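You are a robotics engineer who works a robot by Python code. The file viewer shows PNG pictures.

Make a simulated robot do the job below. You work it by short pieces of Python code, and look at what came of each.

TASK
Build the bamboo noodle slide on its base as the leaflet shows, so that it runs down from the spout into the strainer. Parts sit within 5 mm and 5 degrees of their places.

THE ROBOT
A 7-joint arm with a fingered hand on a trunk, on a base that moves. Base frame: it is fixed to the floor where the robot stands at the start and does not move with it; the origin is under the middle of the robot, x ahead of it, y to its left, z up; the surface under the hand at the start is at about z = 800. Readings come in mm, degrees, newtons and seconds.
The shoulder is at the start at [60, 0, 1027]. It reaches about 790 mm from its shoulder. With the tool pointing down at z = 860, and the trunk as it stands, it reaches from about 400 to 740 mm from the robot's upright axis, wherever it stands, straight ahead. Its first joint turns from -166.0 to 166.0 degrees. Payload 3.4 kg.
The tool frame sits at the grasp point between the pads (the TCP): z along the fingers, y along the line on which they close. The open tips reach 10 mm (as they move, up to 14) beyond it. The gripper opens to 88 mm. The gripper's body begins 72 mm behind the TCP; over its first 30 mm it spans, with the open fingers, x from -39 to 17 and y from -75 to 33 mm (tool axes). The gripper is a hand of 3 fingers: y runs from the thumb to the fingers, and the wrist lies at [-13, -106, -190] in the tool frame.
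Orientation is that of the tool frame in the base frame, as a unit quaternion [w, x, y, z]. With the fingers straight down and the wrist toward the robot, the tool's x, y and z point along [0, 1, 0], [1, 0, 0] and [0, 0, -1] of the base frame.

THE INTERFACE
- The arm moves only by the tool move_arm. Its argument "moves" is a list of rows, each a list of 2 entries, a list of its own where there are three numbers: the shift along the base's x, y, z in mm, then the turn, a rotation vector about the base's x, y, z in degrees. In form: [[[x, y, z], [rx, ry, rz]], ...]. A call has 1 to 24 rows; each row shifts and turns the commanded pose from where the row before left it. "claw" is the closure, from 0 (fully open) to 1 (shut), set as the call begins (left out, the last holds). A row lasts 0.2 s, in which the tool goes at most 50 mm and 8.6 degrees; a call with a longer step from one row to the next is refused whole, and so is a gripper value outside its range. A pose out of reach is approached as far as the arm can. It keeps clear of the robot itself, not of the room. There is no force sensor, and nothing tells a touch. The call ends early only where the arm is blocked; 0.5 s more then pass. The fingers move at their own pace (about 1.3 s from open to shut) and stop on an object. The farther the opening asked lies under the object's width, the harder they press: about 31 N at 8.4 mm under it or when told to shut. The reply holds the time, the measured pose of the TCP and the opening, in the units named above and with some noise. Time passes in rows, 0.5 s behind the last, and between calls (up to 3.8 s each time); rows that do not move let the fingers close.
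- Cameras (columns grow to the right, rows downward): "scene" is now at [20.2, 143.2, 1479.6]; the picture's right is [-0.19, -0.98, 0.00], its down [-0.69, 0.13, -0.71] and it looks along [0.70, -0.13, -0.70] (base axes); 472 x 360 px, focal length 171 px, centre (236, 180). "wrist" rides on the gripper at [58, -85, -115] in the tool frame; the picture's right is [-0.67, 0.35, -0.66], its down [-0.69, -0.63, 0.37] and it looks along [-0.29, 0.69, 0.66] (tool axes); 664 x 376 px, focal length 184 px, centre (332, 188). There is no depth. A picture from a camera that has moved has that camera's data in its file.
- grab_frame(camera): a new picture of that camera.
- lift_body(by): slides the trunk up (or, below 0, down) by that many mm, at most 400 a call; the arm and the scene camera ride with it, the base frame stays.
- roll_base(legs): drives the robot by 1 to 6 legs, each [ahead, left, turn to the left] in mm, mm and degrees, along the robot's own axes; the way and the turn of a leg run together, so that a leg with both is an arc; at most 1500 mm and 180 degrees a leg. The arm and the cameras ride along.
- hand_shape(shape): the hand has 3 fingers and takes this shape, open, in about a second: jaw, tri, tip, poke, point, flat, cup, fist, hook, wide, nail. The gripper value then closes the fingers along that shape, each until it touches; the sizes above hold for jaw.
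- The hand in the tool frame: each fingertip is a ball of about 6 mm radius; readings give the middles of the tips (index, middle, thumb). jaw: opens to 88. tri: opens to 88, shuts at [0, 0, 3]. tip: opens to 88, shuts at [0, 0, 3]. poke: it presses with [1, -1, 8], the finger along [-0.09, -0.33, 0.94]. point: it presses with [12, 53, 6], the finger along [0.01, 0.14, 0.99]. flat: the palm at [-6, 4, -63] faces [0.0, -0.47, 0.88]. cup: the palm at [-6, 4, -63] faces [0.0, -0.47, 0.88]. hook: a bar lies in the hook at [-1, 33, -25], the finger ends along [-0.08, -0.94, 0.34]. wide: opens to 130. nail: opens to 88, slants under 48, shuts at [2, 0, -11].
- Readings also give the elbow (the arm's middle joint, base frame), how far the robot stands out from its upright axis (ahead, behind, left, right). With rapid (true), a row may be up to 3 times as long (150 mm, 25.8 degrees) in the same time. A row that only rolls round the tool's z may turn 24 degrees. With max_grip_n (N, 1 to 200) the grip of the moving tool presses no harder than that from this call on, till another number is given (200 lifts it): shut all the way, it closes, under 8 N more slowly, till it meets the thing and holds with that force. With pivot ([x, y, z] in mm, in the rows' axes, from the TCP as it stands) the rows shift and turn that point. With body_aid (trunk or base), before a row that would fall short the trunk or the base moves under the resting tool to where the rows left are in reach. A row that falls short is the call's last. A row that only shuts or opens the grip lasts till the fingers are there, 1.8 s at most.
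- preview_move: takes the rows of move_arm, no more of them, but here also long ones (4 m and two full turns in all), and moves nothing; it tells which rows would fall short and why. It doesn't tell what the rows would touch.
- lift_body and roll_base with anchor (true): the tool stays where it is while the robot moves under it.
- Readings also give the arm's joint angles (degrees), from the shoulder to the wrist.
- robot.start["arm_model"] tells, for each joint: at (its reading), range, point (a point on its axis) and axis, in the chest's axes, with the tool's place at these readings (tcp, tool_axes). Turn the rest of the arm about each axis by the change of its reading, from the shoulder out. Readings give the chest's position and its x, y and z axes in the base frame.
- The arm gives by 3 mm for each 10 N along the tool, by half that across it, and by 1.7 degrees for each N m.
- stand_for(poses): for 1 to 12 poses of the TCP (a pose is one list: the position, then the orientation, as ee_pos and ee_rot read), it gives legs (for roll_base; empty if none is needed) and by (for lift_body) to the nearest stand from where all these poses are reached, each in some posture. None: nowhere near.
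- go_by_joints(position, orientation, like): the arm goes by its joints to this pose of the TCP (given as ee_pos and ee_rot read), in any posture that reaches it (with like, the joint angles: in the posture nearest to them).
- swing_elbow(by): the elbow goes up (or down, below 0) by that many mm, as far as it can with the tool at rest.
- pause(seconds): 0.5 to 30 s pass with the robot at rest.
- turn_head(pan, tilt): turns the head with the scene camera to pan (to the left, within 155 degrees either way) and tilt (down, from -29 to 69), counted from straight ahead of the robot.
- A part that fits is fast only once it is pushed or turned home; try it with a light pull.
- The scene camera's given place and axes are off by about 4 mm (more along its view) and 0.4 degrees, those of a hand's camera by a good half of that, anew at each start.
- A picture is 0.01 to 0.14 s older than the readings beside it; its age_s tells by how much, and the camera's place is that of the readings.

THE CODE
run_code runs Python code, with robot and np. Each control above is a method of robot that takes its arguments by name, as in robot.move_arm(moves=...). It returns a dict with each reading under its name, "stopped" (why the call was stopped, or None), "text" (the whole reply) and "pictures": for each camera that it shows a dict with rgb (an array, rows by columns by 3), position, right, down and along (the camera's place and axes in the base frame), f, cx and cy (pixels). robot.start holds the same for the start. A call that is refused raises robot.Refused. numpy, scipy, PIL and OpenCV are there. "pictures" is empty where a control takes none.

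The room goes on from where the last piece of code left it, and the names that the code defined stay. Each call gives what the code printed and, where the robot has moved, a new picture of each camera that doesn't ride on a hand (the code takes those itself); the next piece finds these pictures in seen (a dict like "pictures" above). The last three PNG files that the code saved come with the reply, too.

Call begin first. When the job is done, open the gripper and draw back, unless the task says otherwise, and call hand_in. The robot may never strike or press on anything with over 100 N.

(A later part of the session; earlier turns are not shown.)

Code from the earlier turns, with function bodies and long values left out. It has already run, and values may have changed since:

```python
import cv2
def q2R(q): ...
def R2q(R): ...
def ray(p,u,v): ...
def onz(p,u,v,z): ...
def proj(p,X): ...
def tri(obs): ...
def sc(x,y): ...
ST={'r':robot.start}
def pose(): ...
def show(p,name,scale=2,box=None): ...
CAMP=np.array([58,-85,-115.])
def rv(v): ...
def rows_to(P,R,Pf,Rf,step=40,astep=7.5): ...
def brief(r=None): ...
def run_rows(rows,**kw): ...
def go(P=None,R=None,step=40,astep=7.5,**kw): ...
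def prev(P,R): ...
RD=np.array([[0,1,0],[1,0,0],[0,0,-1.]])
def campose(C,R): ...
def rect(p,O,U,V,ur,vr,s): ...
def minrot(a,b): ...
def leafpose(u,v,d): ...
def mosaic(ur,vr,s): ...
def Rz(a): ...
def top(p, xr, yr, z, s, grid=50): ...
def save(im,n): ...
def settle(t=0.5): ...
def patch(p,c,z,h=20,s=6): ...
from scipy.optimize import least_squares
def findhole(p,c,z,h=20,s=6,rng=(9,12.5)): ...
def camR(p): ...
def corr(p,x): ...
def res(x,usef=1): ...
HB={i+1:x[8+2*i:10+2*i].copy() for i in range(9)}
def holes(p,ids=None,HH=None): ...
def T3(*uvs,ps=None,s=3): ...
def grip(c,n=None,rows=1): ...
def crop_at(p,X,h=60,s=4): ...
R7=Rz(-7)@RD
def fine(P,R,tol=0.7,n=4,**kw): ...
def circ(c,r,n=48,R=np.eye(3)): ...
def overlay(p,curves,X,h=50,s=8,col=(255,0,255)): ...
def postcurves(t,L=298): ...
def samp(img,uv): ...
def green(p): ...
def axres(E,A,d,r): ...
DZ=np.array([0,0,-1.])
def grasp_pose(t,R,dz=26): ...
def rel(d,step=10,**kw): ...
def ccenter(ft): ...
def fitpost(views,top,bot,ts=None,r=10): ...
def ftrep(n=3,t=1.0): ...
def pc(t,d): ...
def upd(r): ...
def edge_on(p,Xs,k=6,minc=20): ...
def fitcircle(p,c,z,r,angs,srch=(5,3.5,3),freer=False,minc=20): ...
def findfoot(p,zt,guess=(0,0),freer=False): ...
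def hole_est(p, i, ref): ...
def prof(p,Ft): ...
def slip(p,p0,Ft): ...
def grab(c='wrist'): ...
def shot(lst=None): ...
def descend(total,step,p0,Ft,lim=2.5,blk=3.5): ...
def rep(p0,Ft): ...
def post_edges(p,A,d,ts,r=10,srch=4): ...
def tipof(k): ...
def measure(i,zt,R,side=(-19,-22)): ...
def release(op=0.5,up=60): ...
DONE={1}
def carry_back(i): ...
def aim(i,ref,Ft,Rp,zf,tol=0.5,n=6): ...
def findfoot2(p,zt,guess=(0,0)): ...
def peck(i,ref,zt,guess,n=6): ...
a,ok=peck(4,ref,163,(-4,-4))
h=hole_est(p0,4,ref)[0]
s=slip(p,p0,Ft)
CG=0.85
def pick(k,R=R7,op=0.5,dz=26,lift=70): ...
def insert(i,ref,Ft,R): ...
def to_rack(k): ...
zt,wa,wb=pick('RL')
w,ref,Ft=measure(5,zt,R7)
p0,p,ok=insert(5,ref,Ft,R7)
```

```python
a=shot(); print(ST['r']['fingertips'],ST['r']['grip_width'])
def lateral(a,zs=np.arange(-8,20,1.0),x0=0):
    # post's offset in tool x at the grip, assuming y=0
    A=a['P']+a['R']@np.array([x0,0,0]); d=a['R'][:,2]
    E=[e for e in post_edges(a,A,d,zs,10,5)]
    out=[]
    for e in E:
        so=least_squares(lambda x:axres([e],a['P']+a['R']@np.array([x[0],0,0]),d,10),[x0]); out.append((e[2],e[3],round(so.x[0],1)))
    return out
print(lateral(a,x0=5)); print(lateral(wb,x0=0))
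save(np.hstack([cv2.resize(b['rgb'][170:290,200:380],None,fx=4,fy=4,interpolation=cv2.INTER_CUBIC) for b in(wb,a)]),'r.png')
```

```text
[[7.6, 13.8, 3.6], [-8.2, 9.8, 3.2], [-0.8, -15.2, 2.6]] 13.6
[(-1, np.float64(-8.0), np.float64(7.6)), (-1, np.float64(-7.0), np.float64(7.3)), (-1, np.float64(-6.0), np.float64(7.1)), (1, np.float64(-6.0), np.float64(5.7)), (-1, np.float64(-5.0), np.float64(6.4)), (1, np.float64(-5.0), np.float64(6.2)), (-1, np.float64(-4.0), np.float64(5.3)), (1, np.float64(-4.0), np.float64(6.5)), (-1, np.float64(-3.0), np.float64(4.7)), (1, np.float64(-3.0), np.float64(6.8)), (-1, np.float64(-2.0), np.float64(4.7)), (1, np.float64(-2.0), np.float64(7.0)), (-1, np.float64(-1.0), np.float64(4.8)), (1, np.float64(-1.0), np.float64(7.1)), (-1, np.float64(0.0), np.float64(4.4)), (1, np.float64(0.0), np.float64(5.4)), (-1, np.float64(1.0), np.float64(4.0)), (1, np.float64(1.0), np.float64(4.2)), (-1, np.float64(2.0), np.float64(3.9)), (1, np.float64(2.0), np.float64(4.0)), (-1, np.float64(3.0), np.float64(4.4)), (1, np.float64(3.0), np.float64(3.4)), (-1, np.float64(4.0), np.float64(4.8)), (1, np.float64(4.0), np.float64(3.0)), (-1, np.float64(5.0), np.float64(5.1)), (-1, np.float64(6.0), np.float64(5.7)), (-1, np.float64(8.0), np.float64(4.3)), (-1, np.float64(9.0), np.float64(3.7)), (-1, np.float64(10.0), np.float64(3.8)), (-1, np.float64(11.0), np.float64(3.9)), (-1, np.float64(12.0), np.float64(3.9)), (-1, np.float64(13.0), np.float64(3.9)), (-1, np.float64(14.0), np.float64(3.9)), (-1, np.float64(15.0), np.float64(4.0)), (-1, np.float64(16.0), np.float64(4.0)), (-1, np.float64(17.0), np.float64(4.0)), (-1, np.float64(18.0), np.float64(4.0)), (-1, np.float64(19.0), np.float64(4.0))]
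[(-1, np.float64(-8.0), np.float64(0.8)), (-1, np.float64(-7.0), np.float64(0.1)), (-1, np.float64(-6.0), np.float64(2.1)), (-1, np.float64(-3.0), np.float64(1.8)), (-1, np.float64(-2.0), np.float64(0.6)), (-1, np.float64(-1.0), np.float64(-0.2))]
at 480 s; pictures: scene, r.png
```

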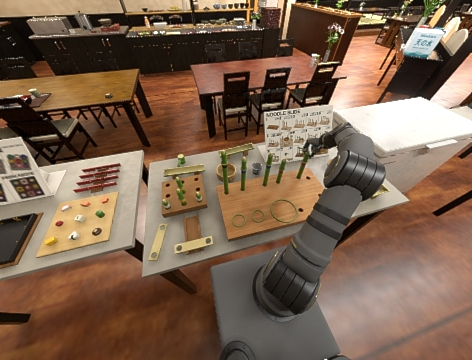

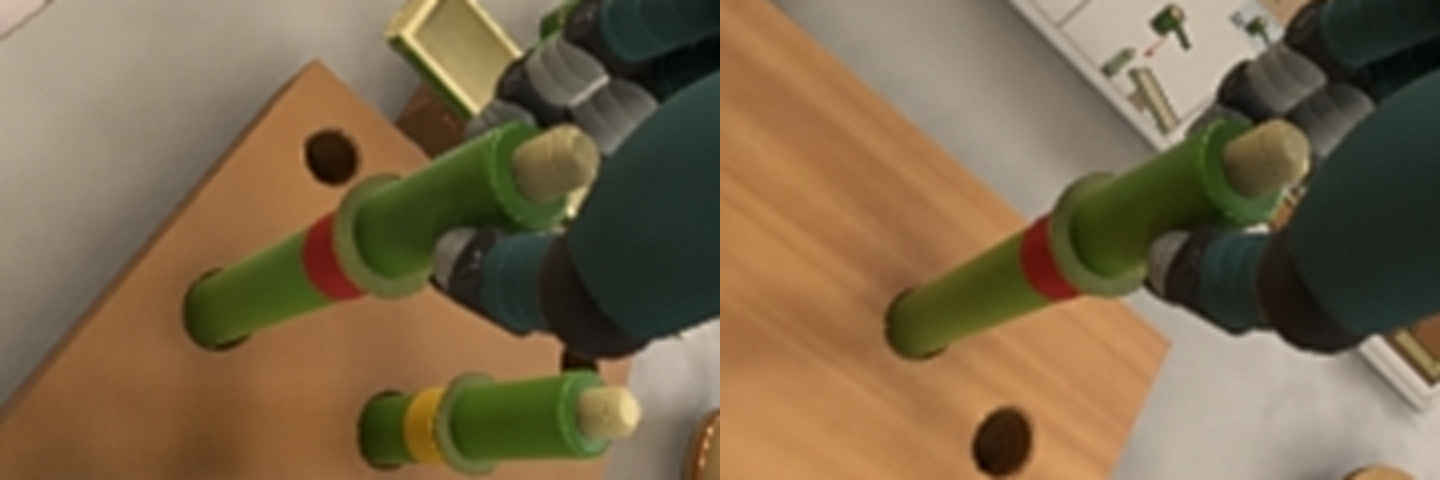

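```python
rel([-1,-6,0],2); p0=shot(); Ft=np.array([3,-1,165.])
print(p0['P'])
p=descend(12,3,p0,Ft,lim=2,blk=4)
save(crop_at(p,p['P']+[0,0,-60],80,5),'r.png')
```

```text
[ 696.5 -250.6  998. ]
cmd 3 P [ 694.8 -248.8  994.3] footz 829.3 lag -1.5 slip -0.8 w 14.1
cmd 6 P [ 696.5 -248.6  991.8] footz 826.8 lag -1.0 slip -1.0 w 13.8
cmd 9 P [ 695.1 -248.1  989.3] footz 824.3 lag -0.5 slip -1.8 w 13.7
cmd 12 P [ 697.1 -249.1  986.1] footz 821.0 lag -0.7 slip -1.6 w 14.5
at 486 s; pictures: scene, r.png
```

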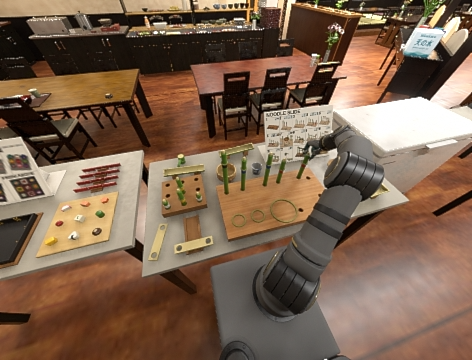

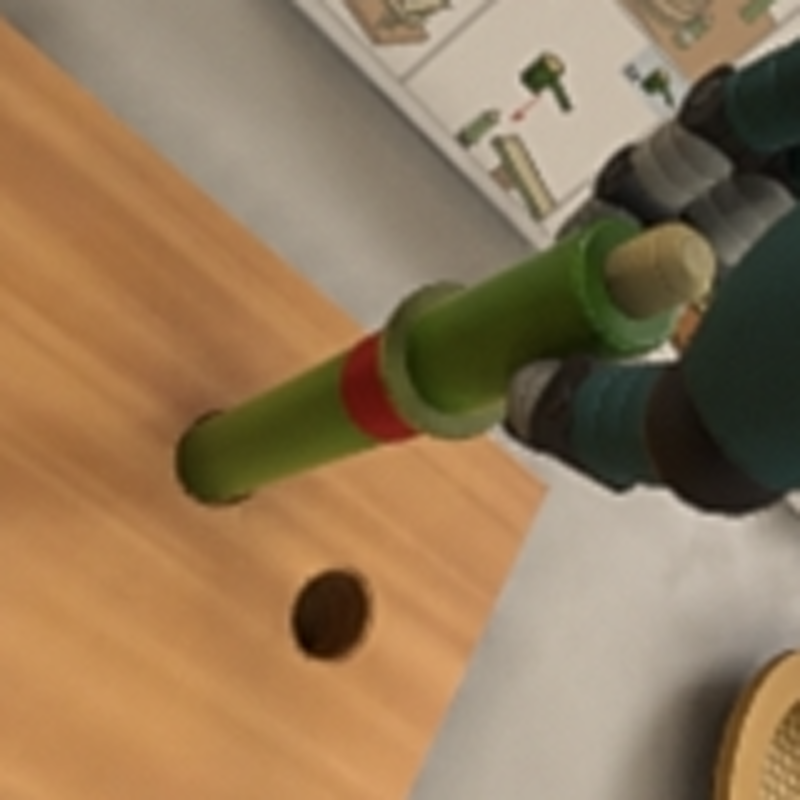

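```python
p=descend(21,3,p0,Ft,lim=0.5,blk=3); print('foot',p['P'][2]-165+slip(p,p0,Ft))
w5=release(); DONE.add(5)
def post_xy(p,t,zb=833):
    F,_,q=findfoot2(p,p['P'][2]-zb,(p['R'].T@(np.r_[t[:2],zb]-p['P']))[:2])
    E=post_edges(p,np.r_[F[:2],t[2]],DZ,np.arange(19,44,1.5),10,4.5)
    f=lambda x: np.r_[axres(E,np.r_[x,t[2]],DZ,10)/(0.4*np.sqrt(max(len(E),1))) if E else [],(x-F[:2])/1.0,(x-t[:2])/2.5]
    so=least_squares(f,F[:2],loss='soft_l1'); print('post xy',so.x-t[:2],'base',F[:2]-t[:2],q,len(E))
    return so.x
CG=0.845
def pick(k,R=R7,op=0.5,dz=26,lift=70):
    t=tipof(k); Pg=np.array([t[0],t[1],t[2]-dz])
    go(Pg+[0,0,dz+25],R,step=20); fine(Pg+[0,0,dz+25],R,tol=1.2,n=2,claw=op); wa=shot()
    t[:2]=post_xy(wa,t); Pg[:2]=t[:2]
    go(Pg,R,step=12)
    for it in range(5):
        wa=shot(); xy=post_xy(wa,t); e=np.r_[xy,Pg[2]]-wa['P']; print('  grasp err',e)
        if np.linalg.norm(e[:2])<1.0 and abs(e[2])<2.5: break
        if it<4: upd(robot.move_arm(moves=[[(e*0.85).tolist(),[0,0,0]]]))
    grip(0.72); grip(CG,rows=2); wb=shot(); r=ST['r']; print('grip',r['grip_width'],r['fingertips'])
    zt=wb['P'][2]-807
    if not 13<r['grip_width']<19: print('BAD GRIP'); return None,wa,wb
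    rel([0,0,32],4); rel([0,0,lift-32],10); brief()
    return zt,wa,wb
to_rack('YB')
zt,wa,wb=pick('YB',op=0.55)
wc=shot()
save(np.hstack([crop_at(q,q['P']+[0,0,-40],80,2.5) for q in(w5,wa,wb,wc)]),'r.png')
```

```text
cmd 3 P [ 695.2 -248.3  982.8] footz 817.8 lag 0.3 slip -0.8 w 13.8
cmd 6 P [ 695.3 -249.1  980.4] footz 815.4 lag 0.9 slip -1.4 w 14.4
cmd 9 P [ 696.2 -248.   977.9] footz 812.9 lag 1.4 slip -1.0 w 13.6
cmd 12 P [ 695.4 -248.6  975.9] footz 810.9 lag 2.4 slip -0.8 w 14.1
cmd 15 P [ 695.8 -248.2  973.2] footz 808.1 lag 2.7 slip 2.2 w 13.2
foot 810.3582572531677
go err [-4.1 -0.9 -2.4] 0.3
post xy [0.1 0.9] base [0.2 1. ] (31, np.float64(0.48)) 34
go err [ 0.4 -2.3 -2.4] 0.4
post xy [-1.2  0.1] base [-1.4 -0.3] (31, np.float64(0.61)) 30
  grasp err [-0.7  1.1  1.5]
post xy [-0.3 -0.2] base [-0.4 -0.6] (31, np.float64(0.63)) 30
  grasp err [-0.4  0.2 -0.2]
grip 16.5 [[7.9, 15.3, 2.9], [-8.0, 12.0, 3.3], [0.3, -13.6, 2.0]]
t 517.2 pos [831.2 357.5 993.9] q [-0.003, 0.749, 0.662, 0.001] w 16.5 J [-20.2  39.5  17.   75.5 -45.7  41.4  59.6] elb [ 466.7  204.4 1277.8] base [218.0, 153.0, -6.5] chestz 1096.7
at 518 s; pictures: scene, r.png
```

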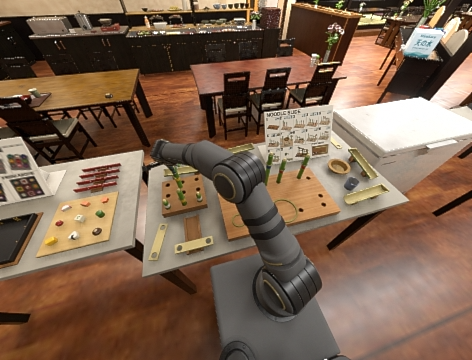

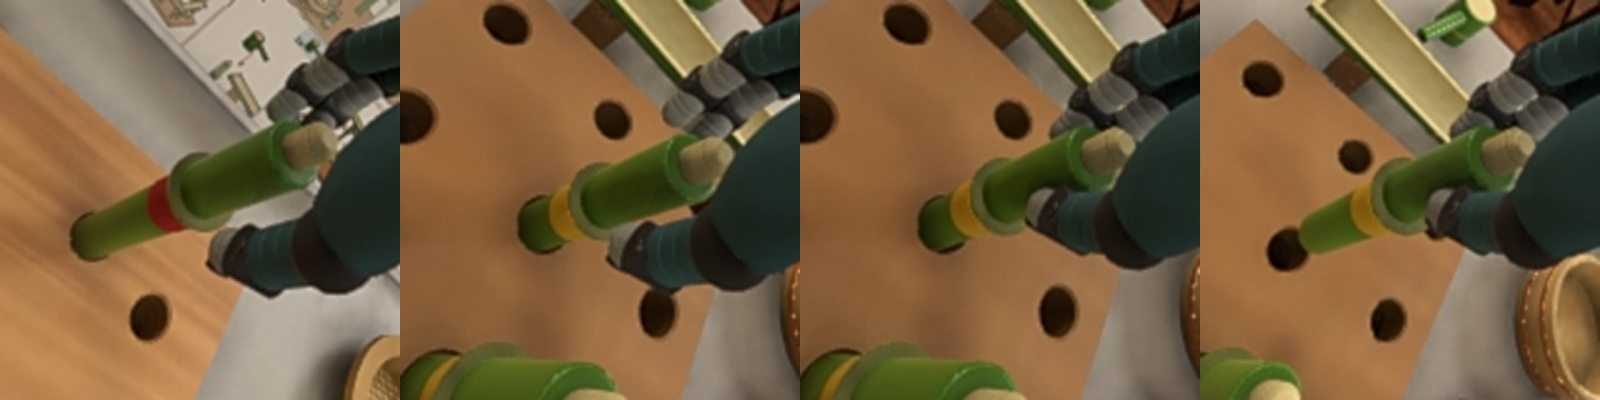

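```python
def topx(a):
    xs=[]
    for x0 in(0,4):
        A=a['P']+a['R']@np.array([x0,0,0]); d=a['R'][:,2]
        for e in post_edges(a,A,d,np.arange(-10,22,1.0),10,5):
            xs.append(least_squares(lambda x:axres([e],a['P']+a['R']@np.array([x[0],0,0]),d,10),[x0]).x[0])
    return (np.median(xs) if len(xs)>4 else 1.0),len(xs)
def insert(i,ref,Ft,R,w):
    tx,n=topx(w); print('top x %.1f'%tx,n); Tt=np.array([np.clip(tx,-5,6),0,3])
    Rp=minrot(R@(Ft-Tt),DZ)@R
    p0,h,F=aim(i,ref,Ft,Rp,843,tol=0.8,n=5)
    F2,Ft2,q=findfoot2(p0,Ft[2],Ft[:2]); print('recheck',Ft2-Ft,q)
    for att in range(4):
        p=shot(); s0=slip(p,p0,Ft); fz=p['P'][2]-Ft[2]+s0
        p=descend(int(np.ceil((fz-831)/3))*3,3,p0,Ft,lim=s0+1.6,blk=3.5)
        s=slip(p,p0,Ft); fz=(p['P']+p['R']@Ft)[2]+s
        if fz<832.5 and s<s0+1.7: break
        a=shot(); F,_,qq=findfoot2(a,a['P'][2]-837,Ft[:2]); e=hole_est(a,i,ref)[0]-F[:2]; print('on edge; err',e,qq)
        rel([0,0,8],4); rel(np.r_[np.clip(e,-4,4),0],2)
    else: return p0,p,False
    top=p['P']+p['R']@Tt; rel(np.r_[np.clip(h-top[:2],-3,3),-(fz-815)],3); p=rep(p0,Ft)
    p=descend(15,3,p0,Ft,lim=s+1.5,blk=3.5)
    s=slip(p,p0,Ft); fz=(p['P']+p['R']@Ft)[2]+s; print('final foot z %.1f'%fz)
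    return p0,p,fz<812.5
R24=Rz(-24)@RD
go([830,340,1090],R7); go([835,250,1125],R7); go([825,0,1125],R7); go([790,-130,1125],R7); go([690,-315,1100],R24)
w,ref,Ft=measure(6,zt,R24); show(w,'w.png',2); print(topx(w))
```

```text
go err [-2.3 -2.5  1.6] 0.4
go err [ 0.   3.  -0.4] 0.3
Ft [ -0.3  -0.6 117.2] (10, 31, np.float64(0.20775586009636915)) free r 10.56 {6: array([-0.2,  1.3]), 7: array([-0.4,  1.1])}
(np.float64(2.949586424688642), 48)
at 530 s; pictures: scene, w.png
```

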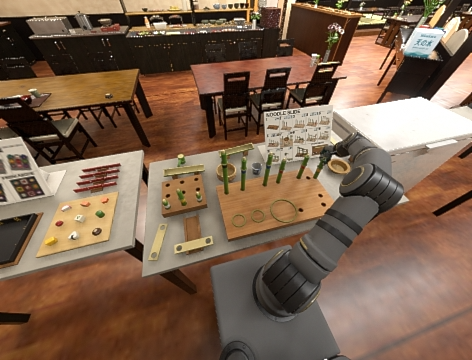

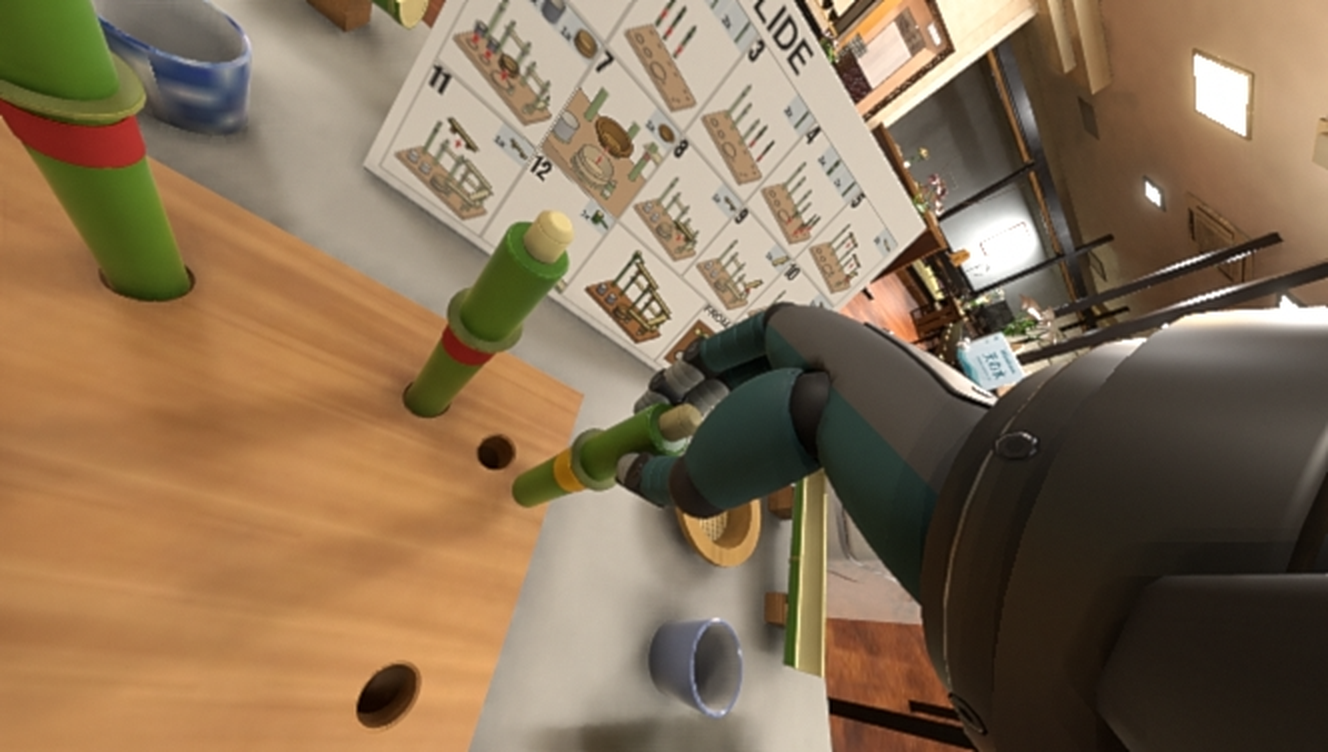

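```python
p0,p,ok=insert(6,ref,Ft,R24,w); print(ok)
save(np.hstack([crop_at(q,q['P']+[0,0,-50],80,3) for q in(w,p0,p)]),'r.png')
```

```text
top x 2.9 48
aim err [-0.9 -1.1 -0.2] 0 tilt 0.48
aim err [-0.4  0.1 -0.1] 0 tilt 0.33
recheck [-0.5 -0.1 -0. ] (29, np.float64(0.23))
cmd 3 P [ 675.6 -295.8  959. ] footz 841.9 lag 1.1 slip -0.4 w 16.2
cmd 6 P [ 674.7 -296.1  955.4] footz 838.2 lag 0.5 slip -1.4 w 16.8
cmd 9 P [ 675.  -294.6  951.5] footz 834.3 lag -0.4 slip -2.0 w 16.5
cmd 12 P [ 674.8 -294.4  948.5] footz 831.3 lag -0.4 slip -0.4 w 16.1
cmd 15 P [ 674.  -295.7  946.7] footz 829.5 lag 0.8 slip 0.2 w 16.3
P [ 675.  -293.9  931.4] slip 0.4 true foot z 814.6 w 16.5
cmd 3 P [ 674.1 -293.6  928.6] footz 811.5 lag 0.2 slip 0.4 w 16.5
cmd 6 P [ 673.9 -292.6  926.4] footz 809.2 lag 1.0 slip 0.8 w 16.6
cmd 9 P [ 675.5 -292.9  924.6] footz 807.4 lag 2.2 slip 1.4 w 15.6
cmd 12 P [ 674.6 -293.1  923.3] footz 806.1 lag 3.9 slip 2.2 w 16.7
final foot z 808.3
True
at 544 s; pictures: scene, r.png
```

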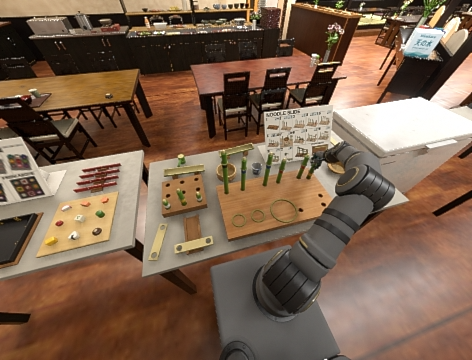

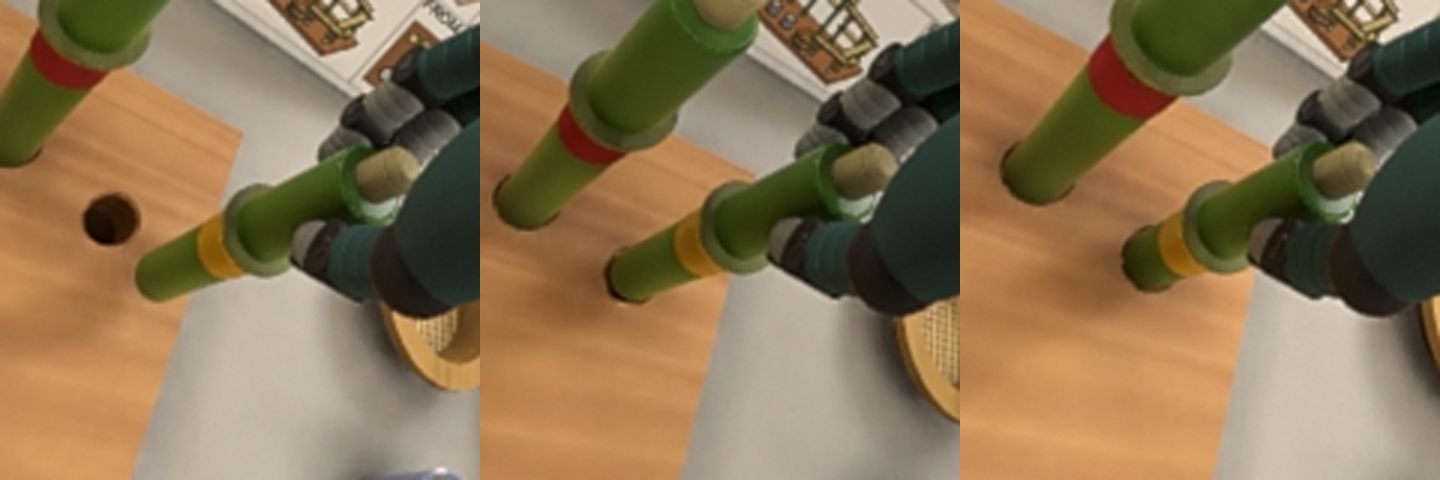

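```python
rel([0,0,2]); w6=release(up=100); DONE.add(6)
go([660,-300,1165],R24); go([640,100,1165],R7); go([750,290,1165],R7); go([753,290,980],R7)
zt,wa,wb=pick('WR',op=0.55,lift=100)
wc=shot()
save(np.hstack([crop_at(q,q['P']+[0,0,-30],70,2.8) for q in(w6,wa,wb,wc)]),'r.png')
```

```text
go err [2.9 0.7 1.9] 0.3
go err [-3.6 -1.4 -0.1] 0.2
post xy [-1. -1.] base [-1.3 -1.4] (27, np.float64(0.71)) 34
post xy [-0.4  0.3] base [0.1 0.8] (18, np.float64(0.7)) 34
  grasp err [ 1.1  0.4 -0.4]
post xy [-1.1  1.1] base [-0.9  1.6] (28, np.float64(0.73)) 32
  grasp err [-0.1  0.2  1.3]
grip 16.9 [[7.1, 15.0, 2.8], [-7.6, 12.6, 2.3], [0.1, -14.2, 2.9]]
t 572.1 pos [752.5 289.5 970.8] q [0.001, 0.749, 0.663, -0.002] w 16.3 J [ 99.2 -40.1 113.6 107.9  46.1  24.3  -5.7] elb [ 362.4  313.6 1292. ] base [218.0, 153.0, -6.5] chestz 1096.6
at 573 s; pictures: scene, r.png
```

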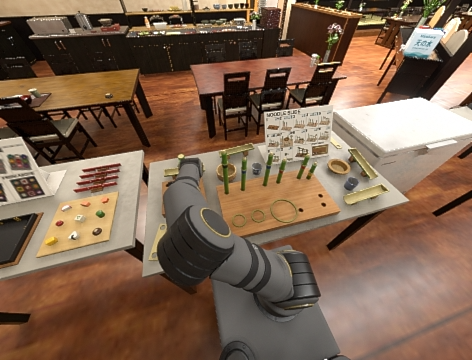

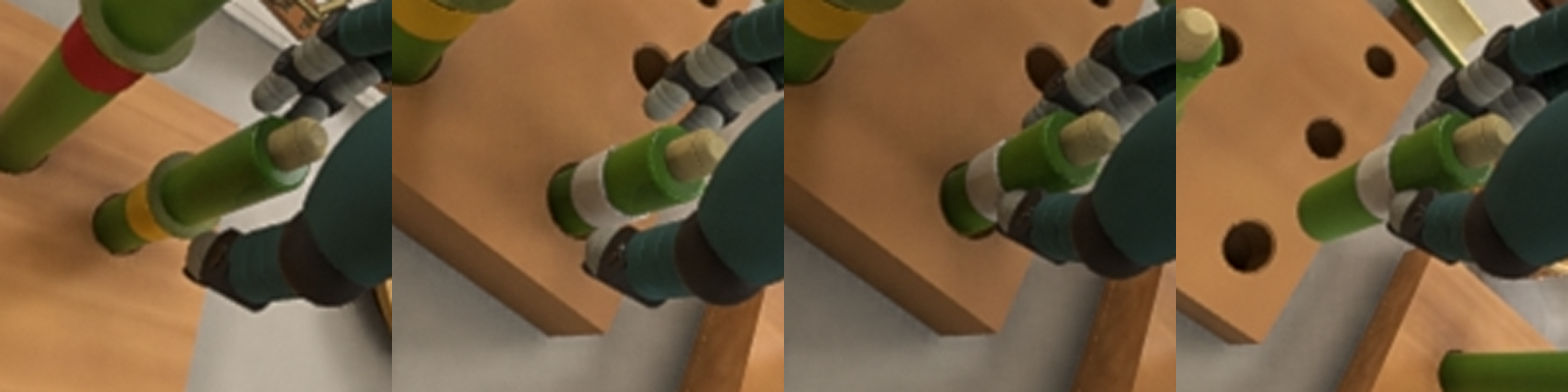

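```python
PR={'z':(25,75),'a':(-20,0,20)}
def prof(p,Ft):
    zs=np.arange(PR['z'][0],PR['z'][1],0.2); u=CAMP[:2]/np.linalg.norm(CAMP[:2]); out=[]
    for a in PR['a']:
        uu=rv([0,0,a])[:2,:2]@u
        X=np.stack([Ft[0]*zs/Ft[2]+10*uu[0],Ft[1]*zs/Ft[2]+10*uu[1],zs],1)
        uv=proj(p,p['P']+X@p['R'].T); out.append(np.stack([samp(p['rgb'][...,c].astype(float),uv) for c in range(3)],1))
    o=np.mean(out,0); return o/o.mean()
def slip(p,p0,Ft):
    a,b=prof(p0,Ft),prof(p,Ft); best=[]
    for k in range(-20,50):
        aa=a[max(k,0):len(a)+min(k,0)]; bb=b[max(-k,0):len(b)-max(k,0)]
        best.append(np.mean((aa/aa.mean()-bb/bb.mean())**2))
    return (np.argmin(best)-20)*0.2
PR.update(z=(-2,33),a=(30,45,60))
go([750,290,1080],R7); go([640,250,1100],R7); go([580,-100,1080],R7); go([495,-275,1020],R7)
w,ref,Ft=measure(8,zt,R7); show(w,'w.png',2); print(topx(w))
```

```text
go err [1.7 4.5 0.7] 0.2
Ft [ 0.5 -0.  63.1] (10, 31, np.float64(0.25384653529442525)) free r 10.69 {7: array([-0.3, -0.1]), 8: array([-0.7, -0.3]), 9: array([-0.5, -0.4])}
(np.float64(4.289707466801599), 45)
at 584 s; pictures: scene, w.png
```

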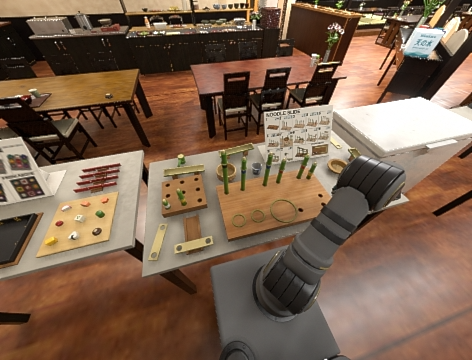

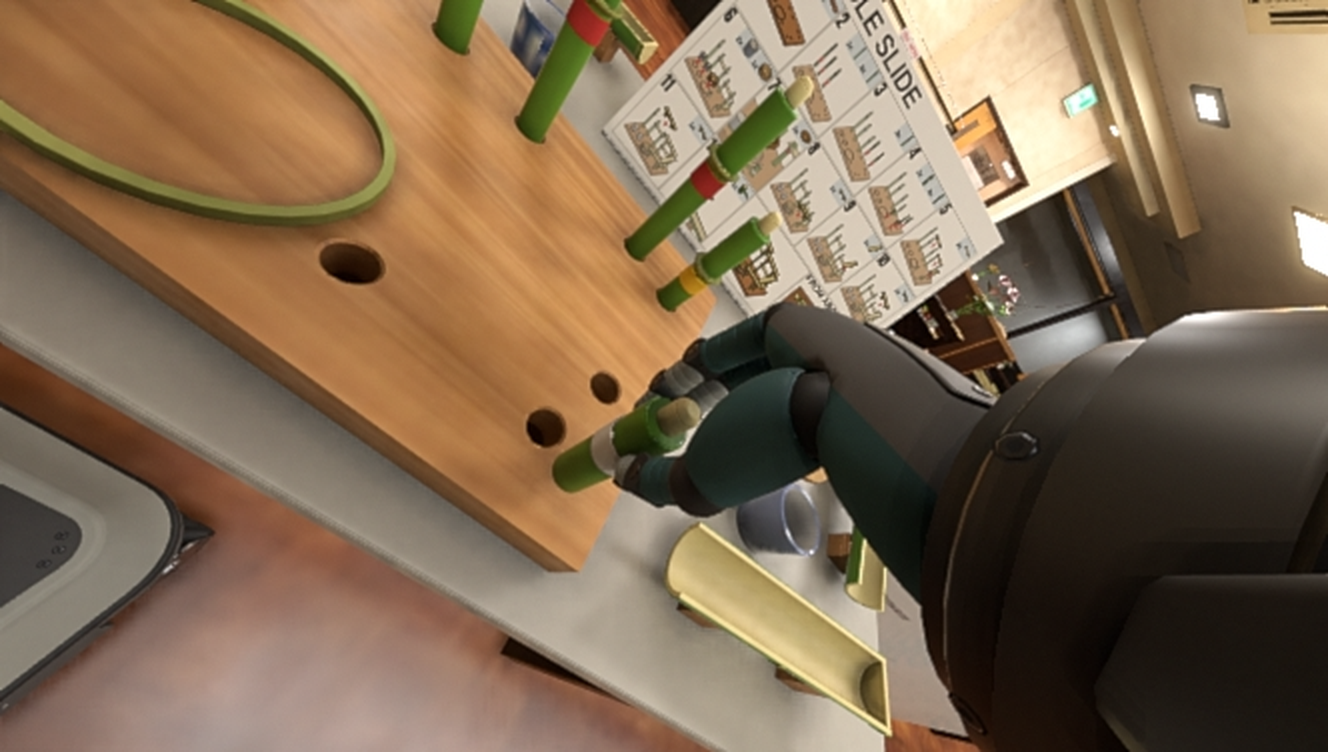

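```python
p0,p,ok=insert(8,ref,Ft,R7,w); print(ok)
save(np.hstack([crop_at(q,q['P']+[0,0,-30],70,3.4) for q in(w,p0,p)]),'r.png')
```

```text
top x 4.3 45
aim err [-1.6 -2.3 -0.1] 1 tilt 0.38
aim err [ 0.3 -0.7  0.8] 1 tilt 0.34
recheck [ 0.9 -0.5  0.1] (31, np.float64(0.2))
cmd 3 P [ 507.4 -261.6  902.7] footz 839.8 lag -1.1 slip -0.2 w 14.8
cmd 6 P [ 508.2 -260.6  903.6] footz 840.6 lag 2.8 slip -0.2 w 14.8
cmd 9 P [ 508.6 -260.2  898.9] footz 835.9 lag 1.1 slip 0.0 w 14.8
cmd 12 P [ 507.4 -261.3  896.5] footz 833.6 lag 1.7 slip 0.2 w 14.8
cmd 15 P [ 508.8 -260.3  891.8] footz 828.8 lag -0.0 slip -0.4 w 13.9
P [ 507.5 -262.3  879.6] slip 0.4 true foot z 817.0 w 14.3
cmd 3 P [ 508.6 -263.2  876.1] footz 813.1 lag 0.1 slip 0.6 w 14.3
cmd 6 P [ 508.6 -261.9  872.3] footz 809.4 lag -0.7 slip 0.6 w 15.3
cmd 9 P [ 508.1 -262.1  869.4] footz 806.4 lag -0.6 slip 1.0 w 15.0
cmd 12 P [ 507.3 -261.7  868.3] footz 805.3 lag 1.3 slip 1.4 w 14.8
final foot z 806.7
True
at 598 s; pictures: scene, r.png
```

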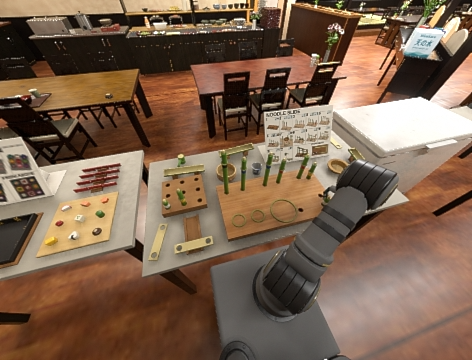

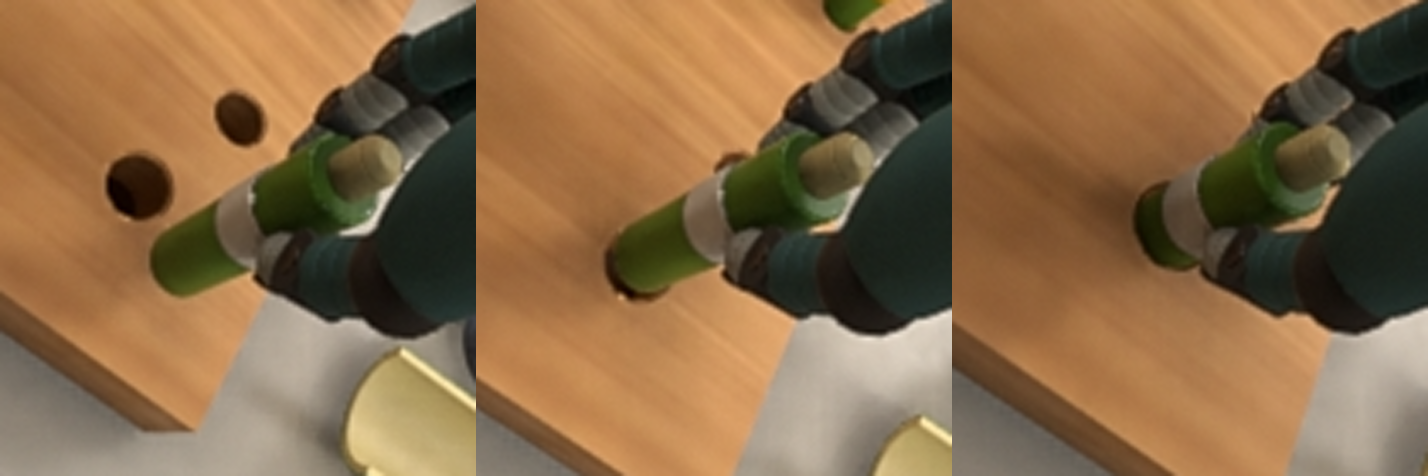

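```python
w8=release(up=100); DONE.add(8); CG=0.838
go([560,-200,1100],R7); go([640,250,1100],R7); go([765,435,1050],R7); go([770,437,980],R7)
zt,wa,wb=pick('WL',op=0.55,lift=100)
assert zt
go([760,435,1050],R7); go([640,250,1080],R7); go([510,-150,1020],R7)
w,ref,Ft=measure(9,zt,R7)
p0,p,ok=insert(9,ref,Ft,R7,w); print(ok)
save(np.hstack([crop_at(q,q['P']+[0,0,-30],70,2.8) for q in(w8,w,p0,p)]),'r.png')
```

```text
post xy [-1.6  0.4] base [-1.7  0.4] (31, np.float64(0.65)) 34
post xy [-0.4  0.1] base [-0.3  0.6] (29, np.float64(0.67)) 28
  grasp err [-1.7 -0.5  1.1]
post xy [-0.4  0.8] base [-0.1  1.3] (27, np.float64(0.65)) 31
  grasp err [-0.3 -0.  -0.4]
grip 16.5 [[7.3, 14.2, 2.8], [-6.7, 13.5, 2.6], [-0.2, -13.7, 2.5]]
t 624.3 pos [766.6 436.9 972.9] q [-0.001, 0.748, 0.664, 0.0] w 15.7 J [100.1 -51.3 123.9  82.   24.2  36.1  31.5] elb [ 371.7  346.6 1247.1] base [218.0, 153.0, -6.5] chestz 1098.1
Ft [ 0.3  1.6 64.8] (10, 31, np.float64(0.2575191313472219)) free r 10.69 {9: array([-2. ,  0.6])}
top x 4.4 40
go err [ 0.4 -3.1  0.3] 0.5
aim err [ 0.3 -1.7  0.3] 0 tilt 0.17
aim err [ 0.1 -2.2 -1.8] 0 tilt 0.22
aim err [-0.5  1.   2. ] 0 tilt 0.21
aim err [-0.4  0.6 -0.1] 0 tilt 0.23
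recheck [-0.5 -0.6 -0. ] (31, np.float64(0.23))
cmd 3 P [ 522.5 -142.2  906.9] footz 842.2 lag 0.6 slip 0.0 w 15.9
cmd 6 P [ 523.9 -142.2  905. ] footz 840.4 lag 1.7 slip 0.4 w 15.1
cmd 9 P [ 522.3 -142.7  901.4] footz 836.8 lag 1.1 slip 0.0 w 15.1
cmd 12 P [ 523.6 -141.   897.5] footz 832.9 lag 0.2 slip 0.2 w 14.8
cmd 15 P [ 523.6 -142.1  894.7] footz 830.0 lag 0.4 slip 1.0 w 16.4
P [ 523.  -141.9  878.5] slip 0.8 true foot z 814.7 w 14.7
cmd 3 P [ 521.4 -142.   875.9] footz 811.2 lag -0.0 slip 0.4 w 14.8
cmd 6 P [ 521.3 -141.4  872.5] footz 807.8 lag -0.4 slip 0.4 w 14.8
cmd 9 P [ 521.8 -140.5  870.4] footz 805.8 lag 0.5 slip 0.8 w 15.1
cmd 12 P [ 522.6 -139.9  868. ] footz 803.4 lag 1.1 slip 2.4 w 15.0
cmd 15 P [ 522.4 -140.1  865. ] footz 800.4 lag 1.1 slip 5.4 w 15.0
final foot z 805.8
True
at 653 s; pictures: scene, r.png
```

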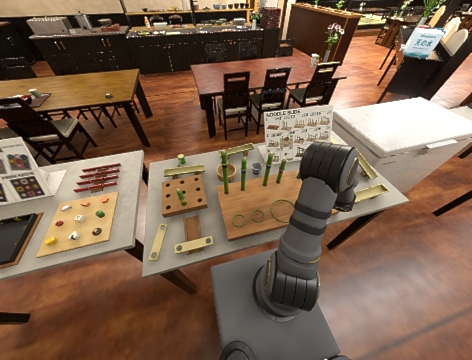

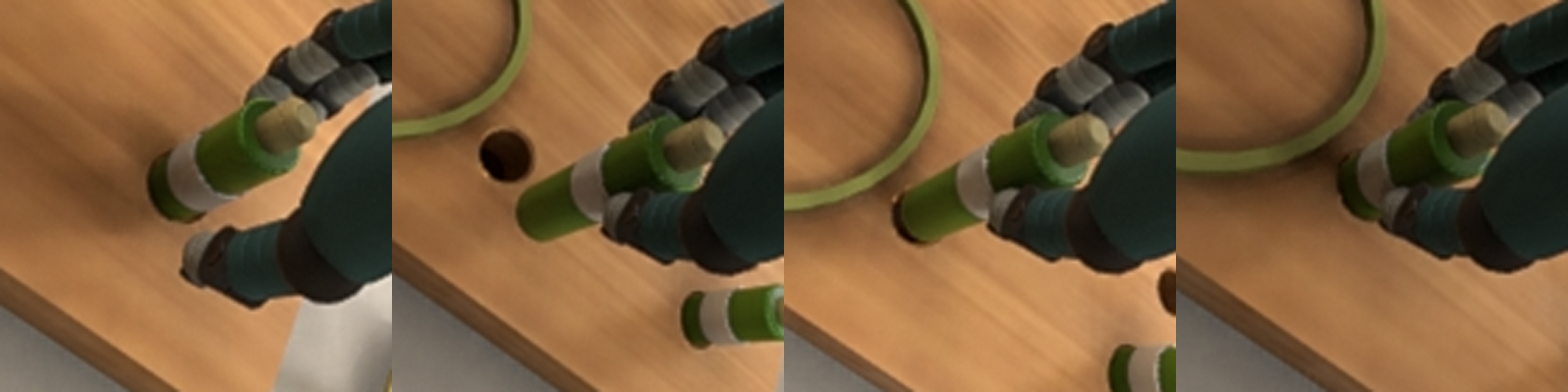

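```python
w9=release(up=100); DONE.add(9); PR.update(z=(25,75),a=(-20,0,20))
go([560,-100,1100],R7); go([640,250,1100],R7); go([760,363,1060],R7)
zt,wa,wb=pick('YF',op=0.55,lift=100)
assert zt
go([740,365,1080],R7); go([640,250,1100],R7); go([580,-100,1100],R7); go([540,-298,1080],R7)
w,ref,Ft=measure(7,zt,R7)
p0,p,ok=insert(7,ref,Ft,R7,w); print(ok)
save(np.hstack([crop_at(q,q['P']+[0,0,-30],70,2.8) for q in(w9,w,p0,p)]),'r.png')
```

```text
go err [-1.4 -2.2 -2.9] 0.1
post xy [-1.   1.5] base [-1.1  1.5] (31, np.float64(0.6)) 34
post xy [0.2 0.3] base [0.1 0.3] (31, np.float64(0.59)) 31
  grasp err [-0.4 -2.3  1.3]
post xy [-0.8  0.2] base [-0.6  0.3] (31, np.float64(0.52)) 29
  grasp err [-0.8  0.   0.3]
grip 17.1 [[7.5, 14.9, 3.1], [-7.3, 14.2, 3.3], [-0.3, -13.8, 2.6]]
t 678.8 pos [ 759.7  365.4 1025.4] q [0.0, 0.751, 0.66, -0.001] w 17.1 J [  0.9  31.6  48.9  93.1 -64.7  51.   75.7] elb [ 441.8  154.2 1307.1] base [218.0, 153.0, -6.5] chestz 1097.1
go err [ 1.1 -2.8  0.2] 0.1
Ft [  1.5  -0.6 117. ] (10, 31, np.float64(0.19680224043362507)) free r 10.53 {7: array([-0.5,  0.3])}
top x 5.7 24
aim err [-1.4 -0.5 -1.7] 0 tilt 0.52
aim err [-2.1 -1.2  1.7] 0 tilt 0.55
aim err [ 1.7  1.8 -1. ] 0 tilt 0.49
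aim err [-0.5 -1.2  0.5] 0 tilt 0.49
aim err [ 0.3 -0.6  0.7] 0 tilt 0.54
recheck [-1.3 -0.4 -0.1] (31, np.float64(0.19))
cmd 3 P [ 555.6 -283.2  960.1] footz 843.3 lag 1.4 slip 0.0 w 17.0
cmd 6 P [ 555.  -283.6  955.9] footz 839.1 lag 0.2 slip 0.0 w 17.0
cmd 9 P [ 554.9 -282.7  952.2] footz 835.4 lag -0.5 slip 0.2 w 17.0
cmd 12 P [ 554.7 -283.2  950.6] footz 833.8 lag 0.9 slip -0.2 w 17.1
cmd 15 P [ 555.6 -283.6  947.2] footz 830.4 lag 0.5 slip 0.2 w 17.1
P [ 554.5 -283.3  934.3] slip 1.4 true foot z 818.9 w 17.2
cmd 3 P [ 556.2 -281.2  931.5] footz 814.6 lag -0.8 slip 1.4 w 17.5
cmd 6 P [ 555.5 -282.   927.2] footz 810.3 lag -2.1 slip 1.8 w 17.6
final foot z 812.1
True
at 705 s; pictures: scene, r.png
```

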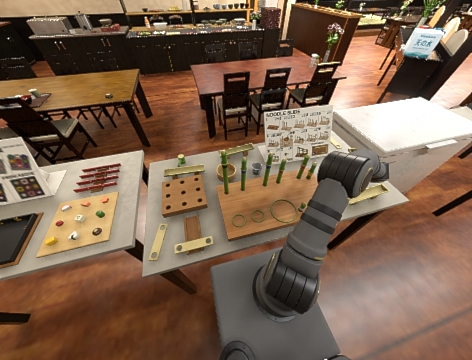

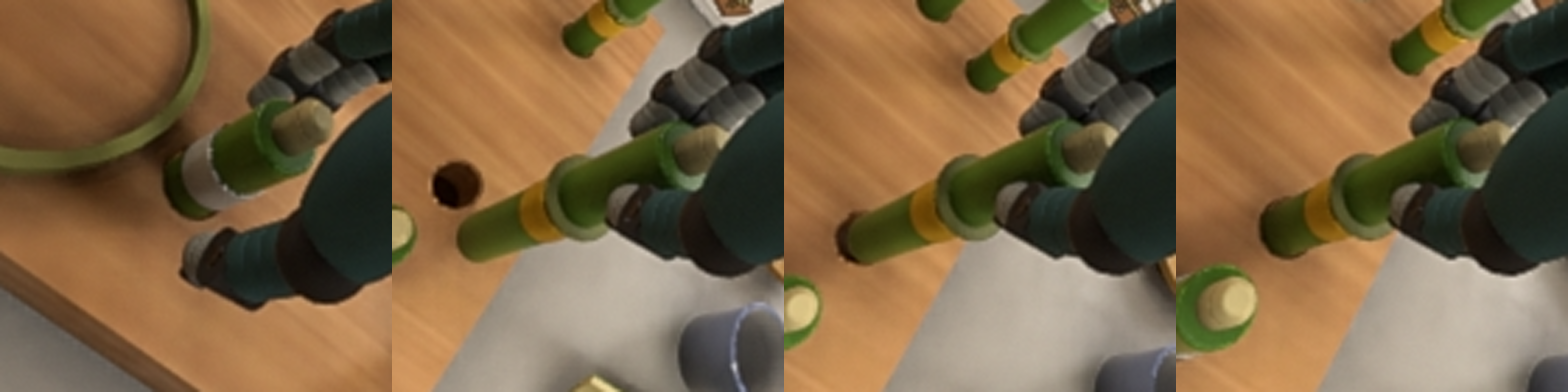

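```python
P,_=pose(); rel([556.6-P[0],-278.5-P[1],0],2); p1=shot()
p=descend(12,3,p1,Ft,lim=1.8,blk=3.5); print('foot',p['P'][2]-117+slip(p,p0,Ft))
w7=release(up=100); DONE.add(7)
V=[]
for P,yaw in[((600,-230,1090),-7),((640,-330,1100),40),((620,-60,1150),-7),((640,60,1170),-30),((600,-100,1160),35)]:
    go(P,Rz(yaw)@RD); shot(V)
def hp(i): return HB[i]+[-0.7,0.6]
HT={1:1112,2:1055,3:1055,4:1003,5:1003,6:951,7:951,8:898,9:898}
def allposts(p):
    im=cv2.resize(p['rgb'],None,fx=3,fy=3,interpolation=cv2.INTER_CUBIC)
    for i in HT:
        t=np.r_[hp(i),HT[i]]
        for c in(circ(t,3.5),circ(t-[0,0,15],10)):
            if ((c-p['position'])@p['along']).min()<20: continue
            cv2.polylines(im,[np.round((proj(p,c)*3-0.5)*8).astype(np.int32)],False,(255,0,255),1,cv2.LINE_AA,3)
    return im[:,:1250]
for k,n in((0,'a'),(1,'b'),(4,'c')): save(allposts(V[k]),n+'.png')
```

```text
cmd 3 P [ 555.5 -279.7  923.8] footz 807.0 lag 1.6 slip 0.2 w 17.5
cmd 6 P [ 556.8 -278.8  922.8] footz 806.0 lag 3.6 slip 0.8 w 17.3
foot 808.4341105879247
!! out of reach, approached as far as the arm can: row 5 (row 5: the arm is stretched; short by 15.0 mm and 6.0 degrees)
go err [-16.8  44.8  -3.8] 19.8
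at 724 s; pictures: scene, a.png, b.png, c.png
```

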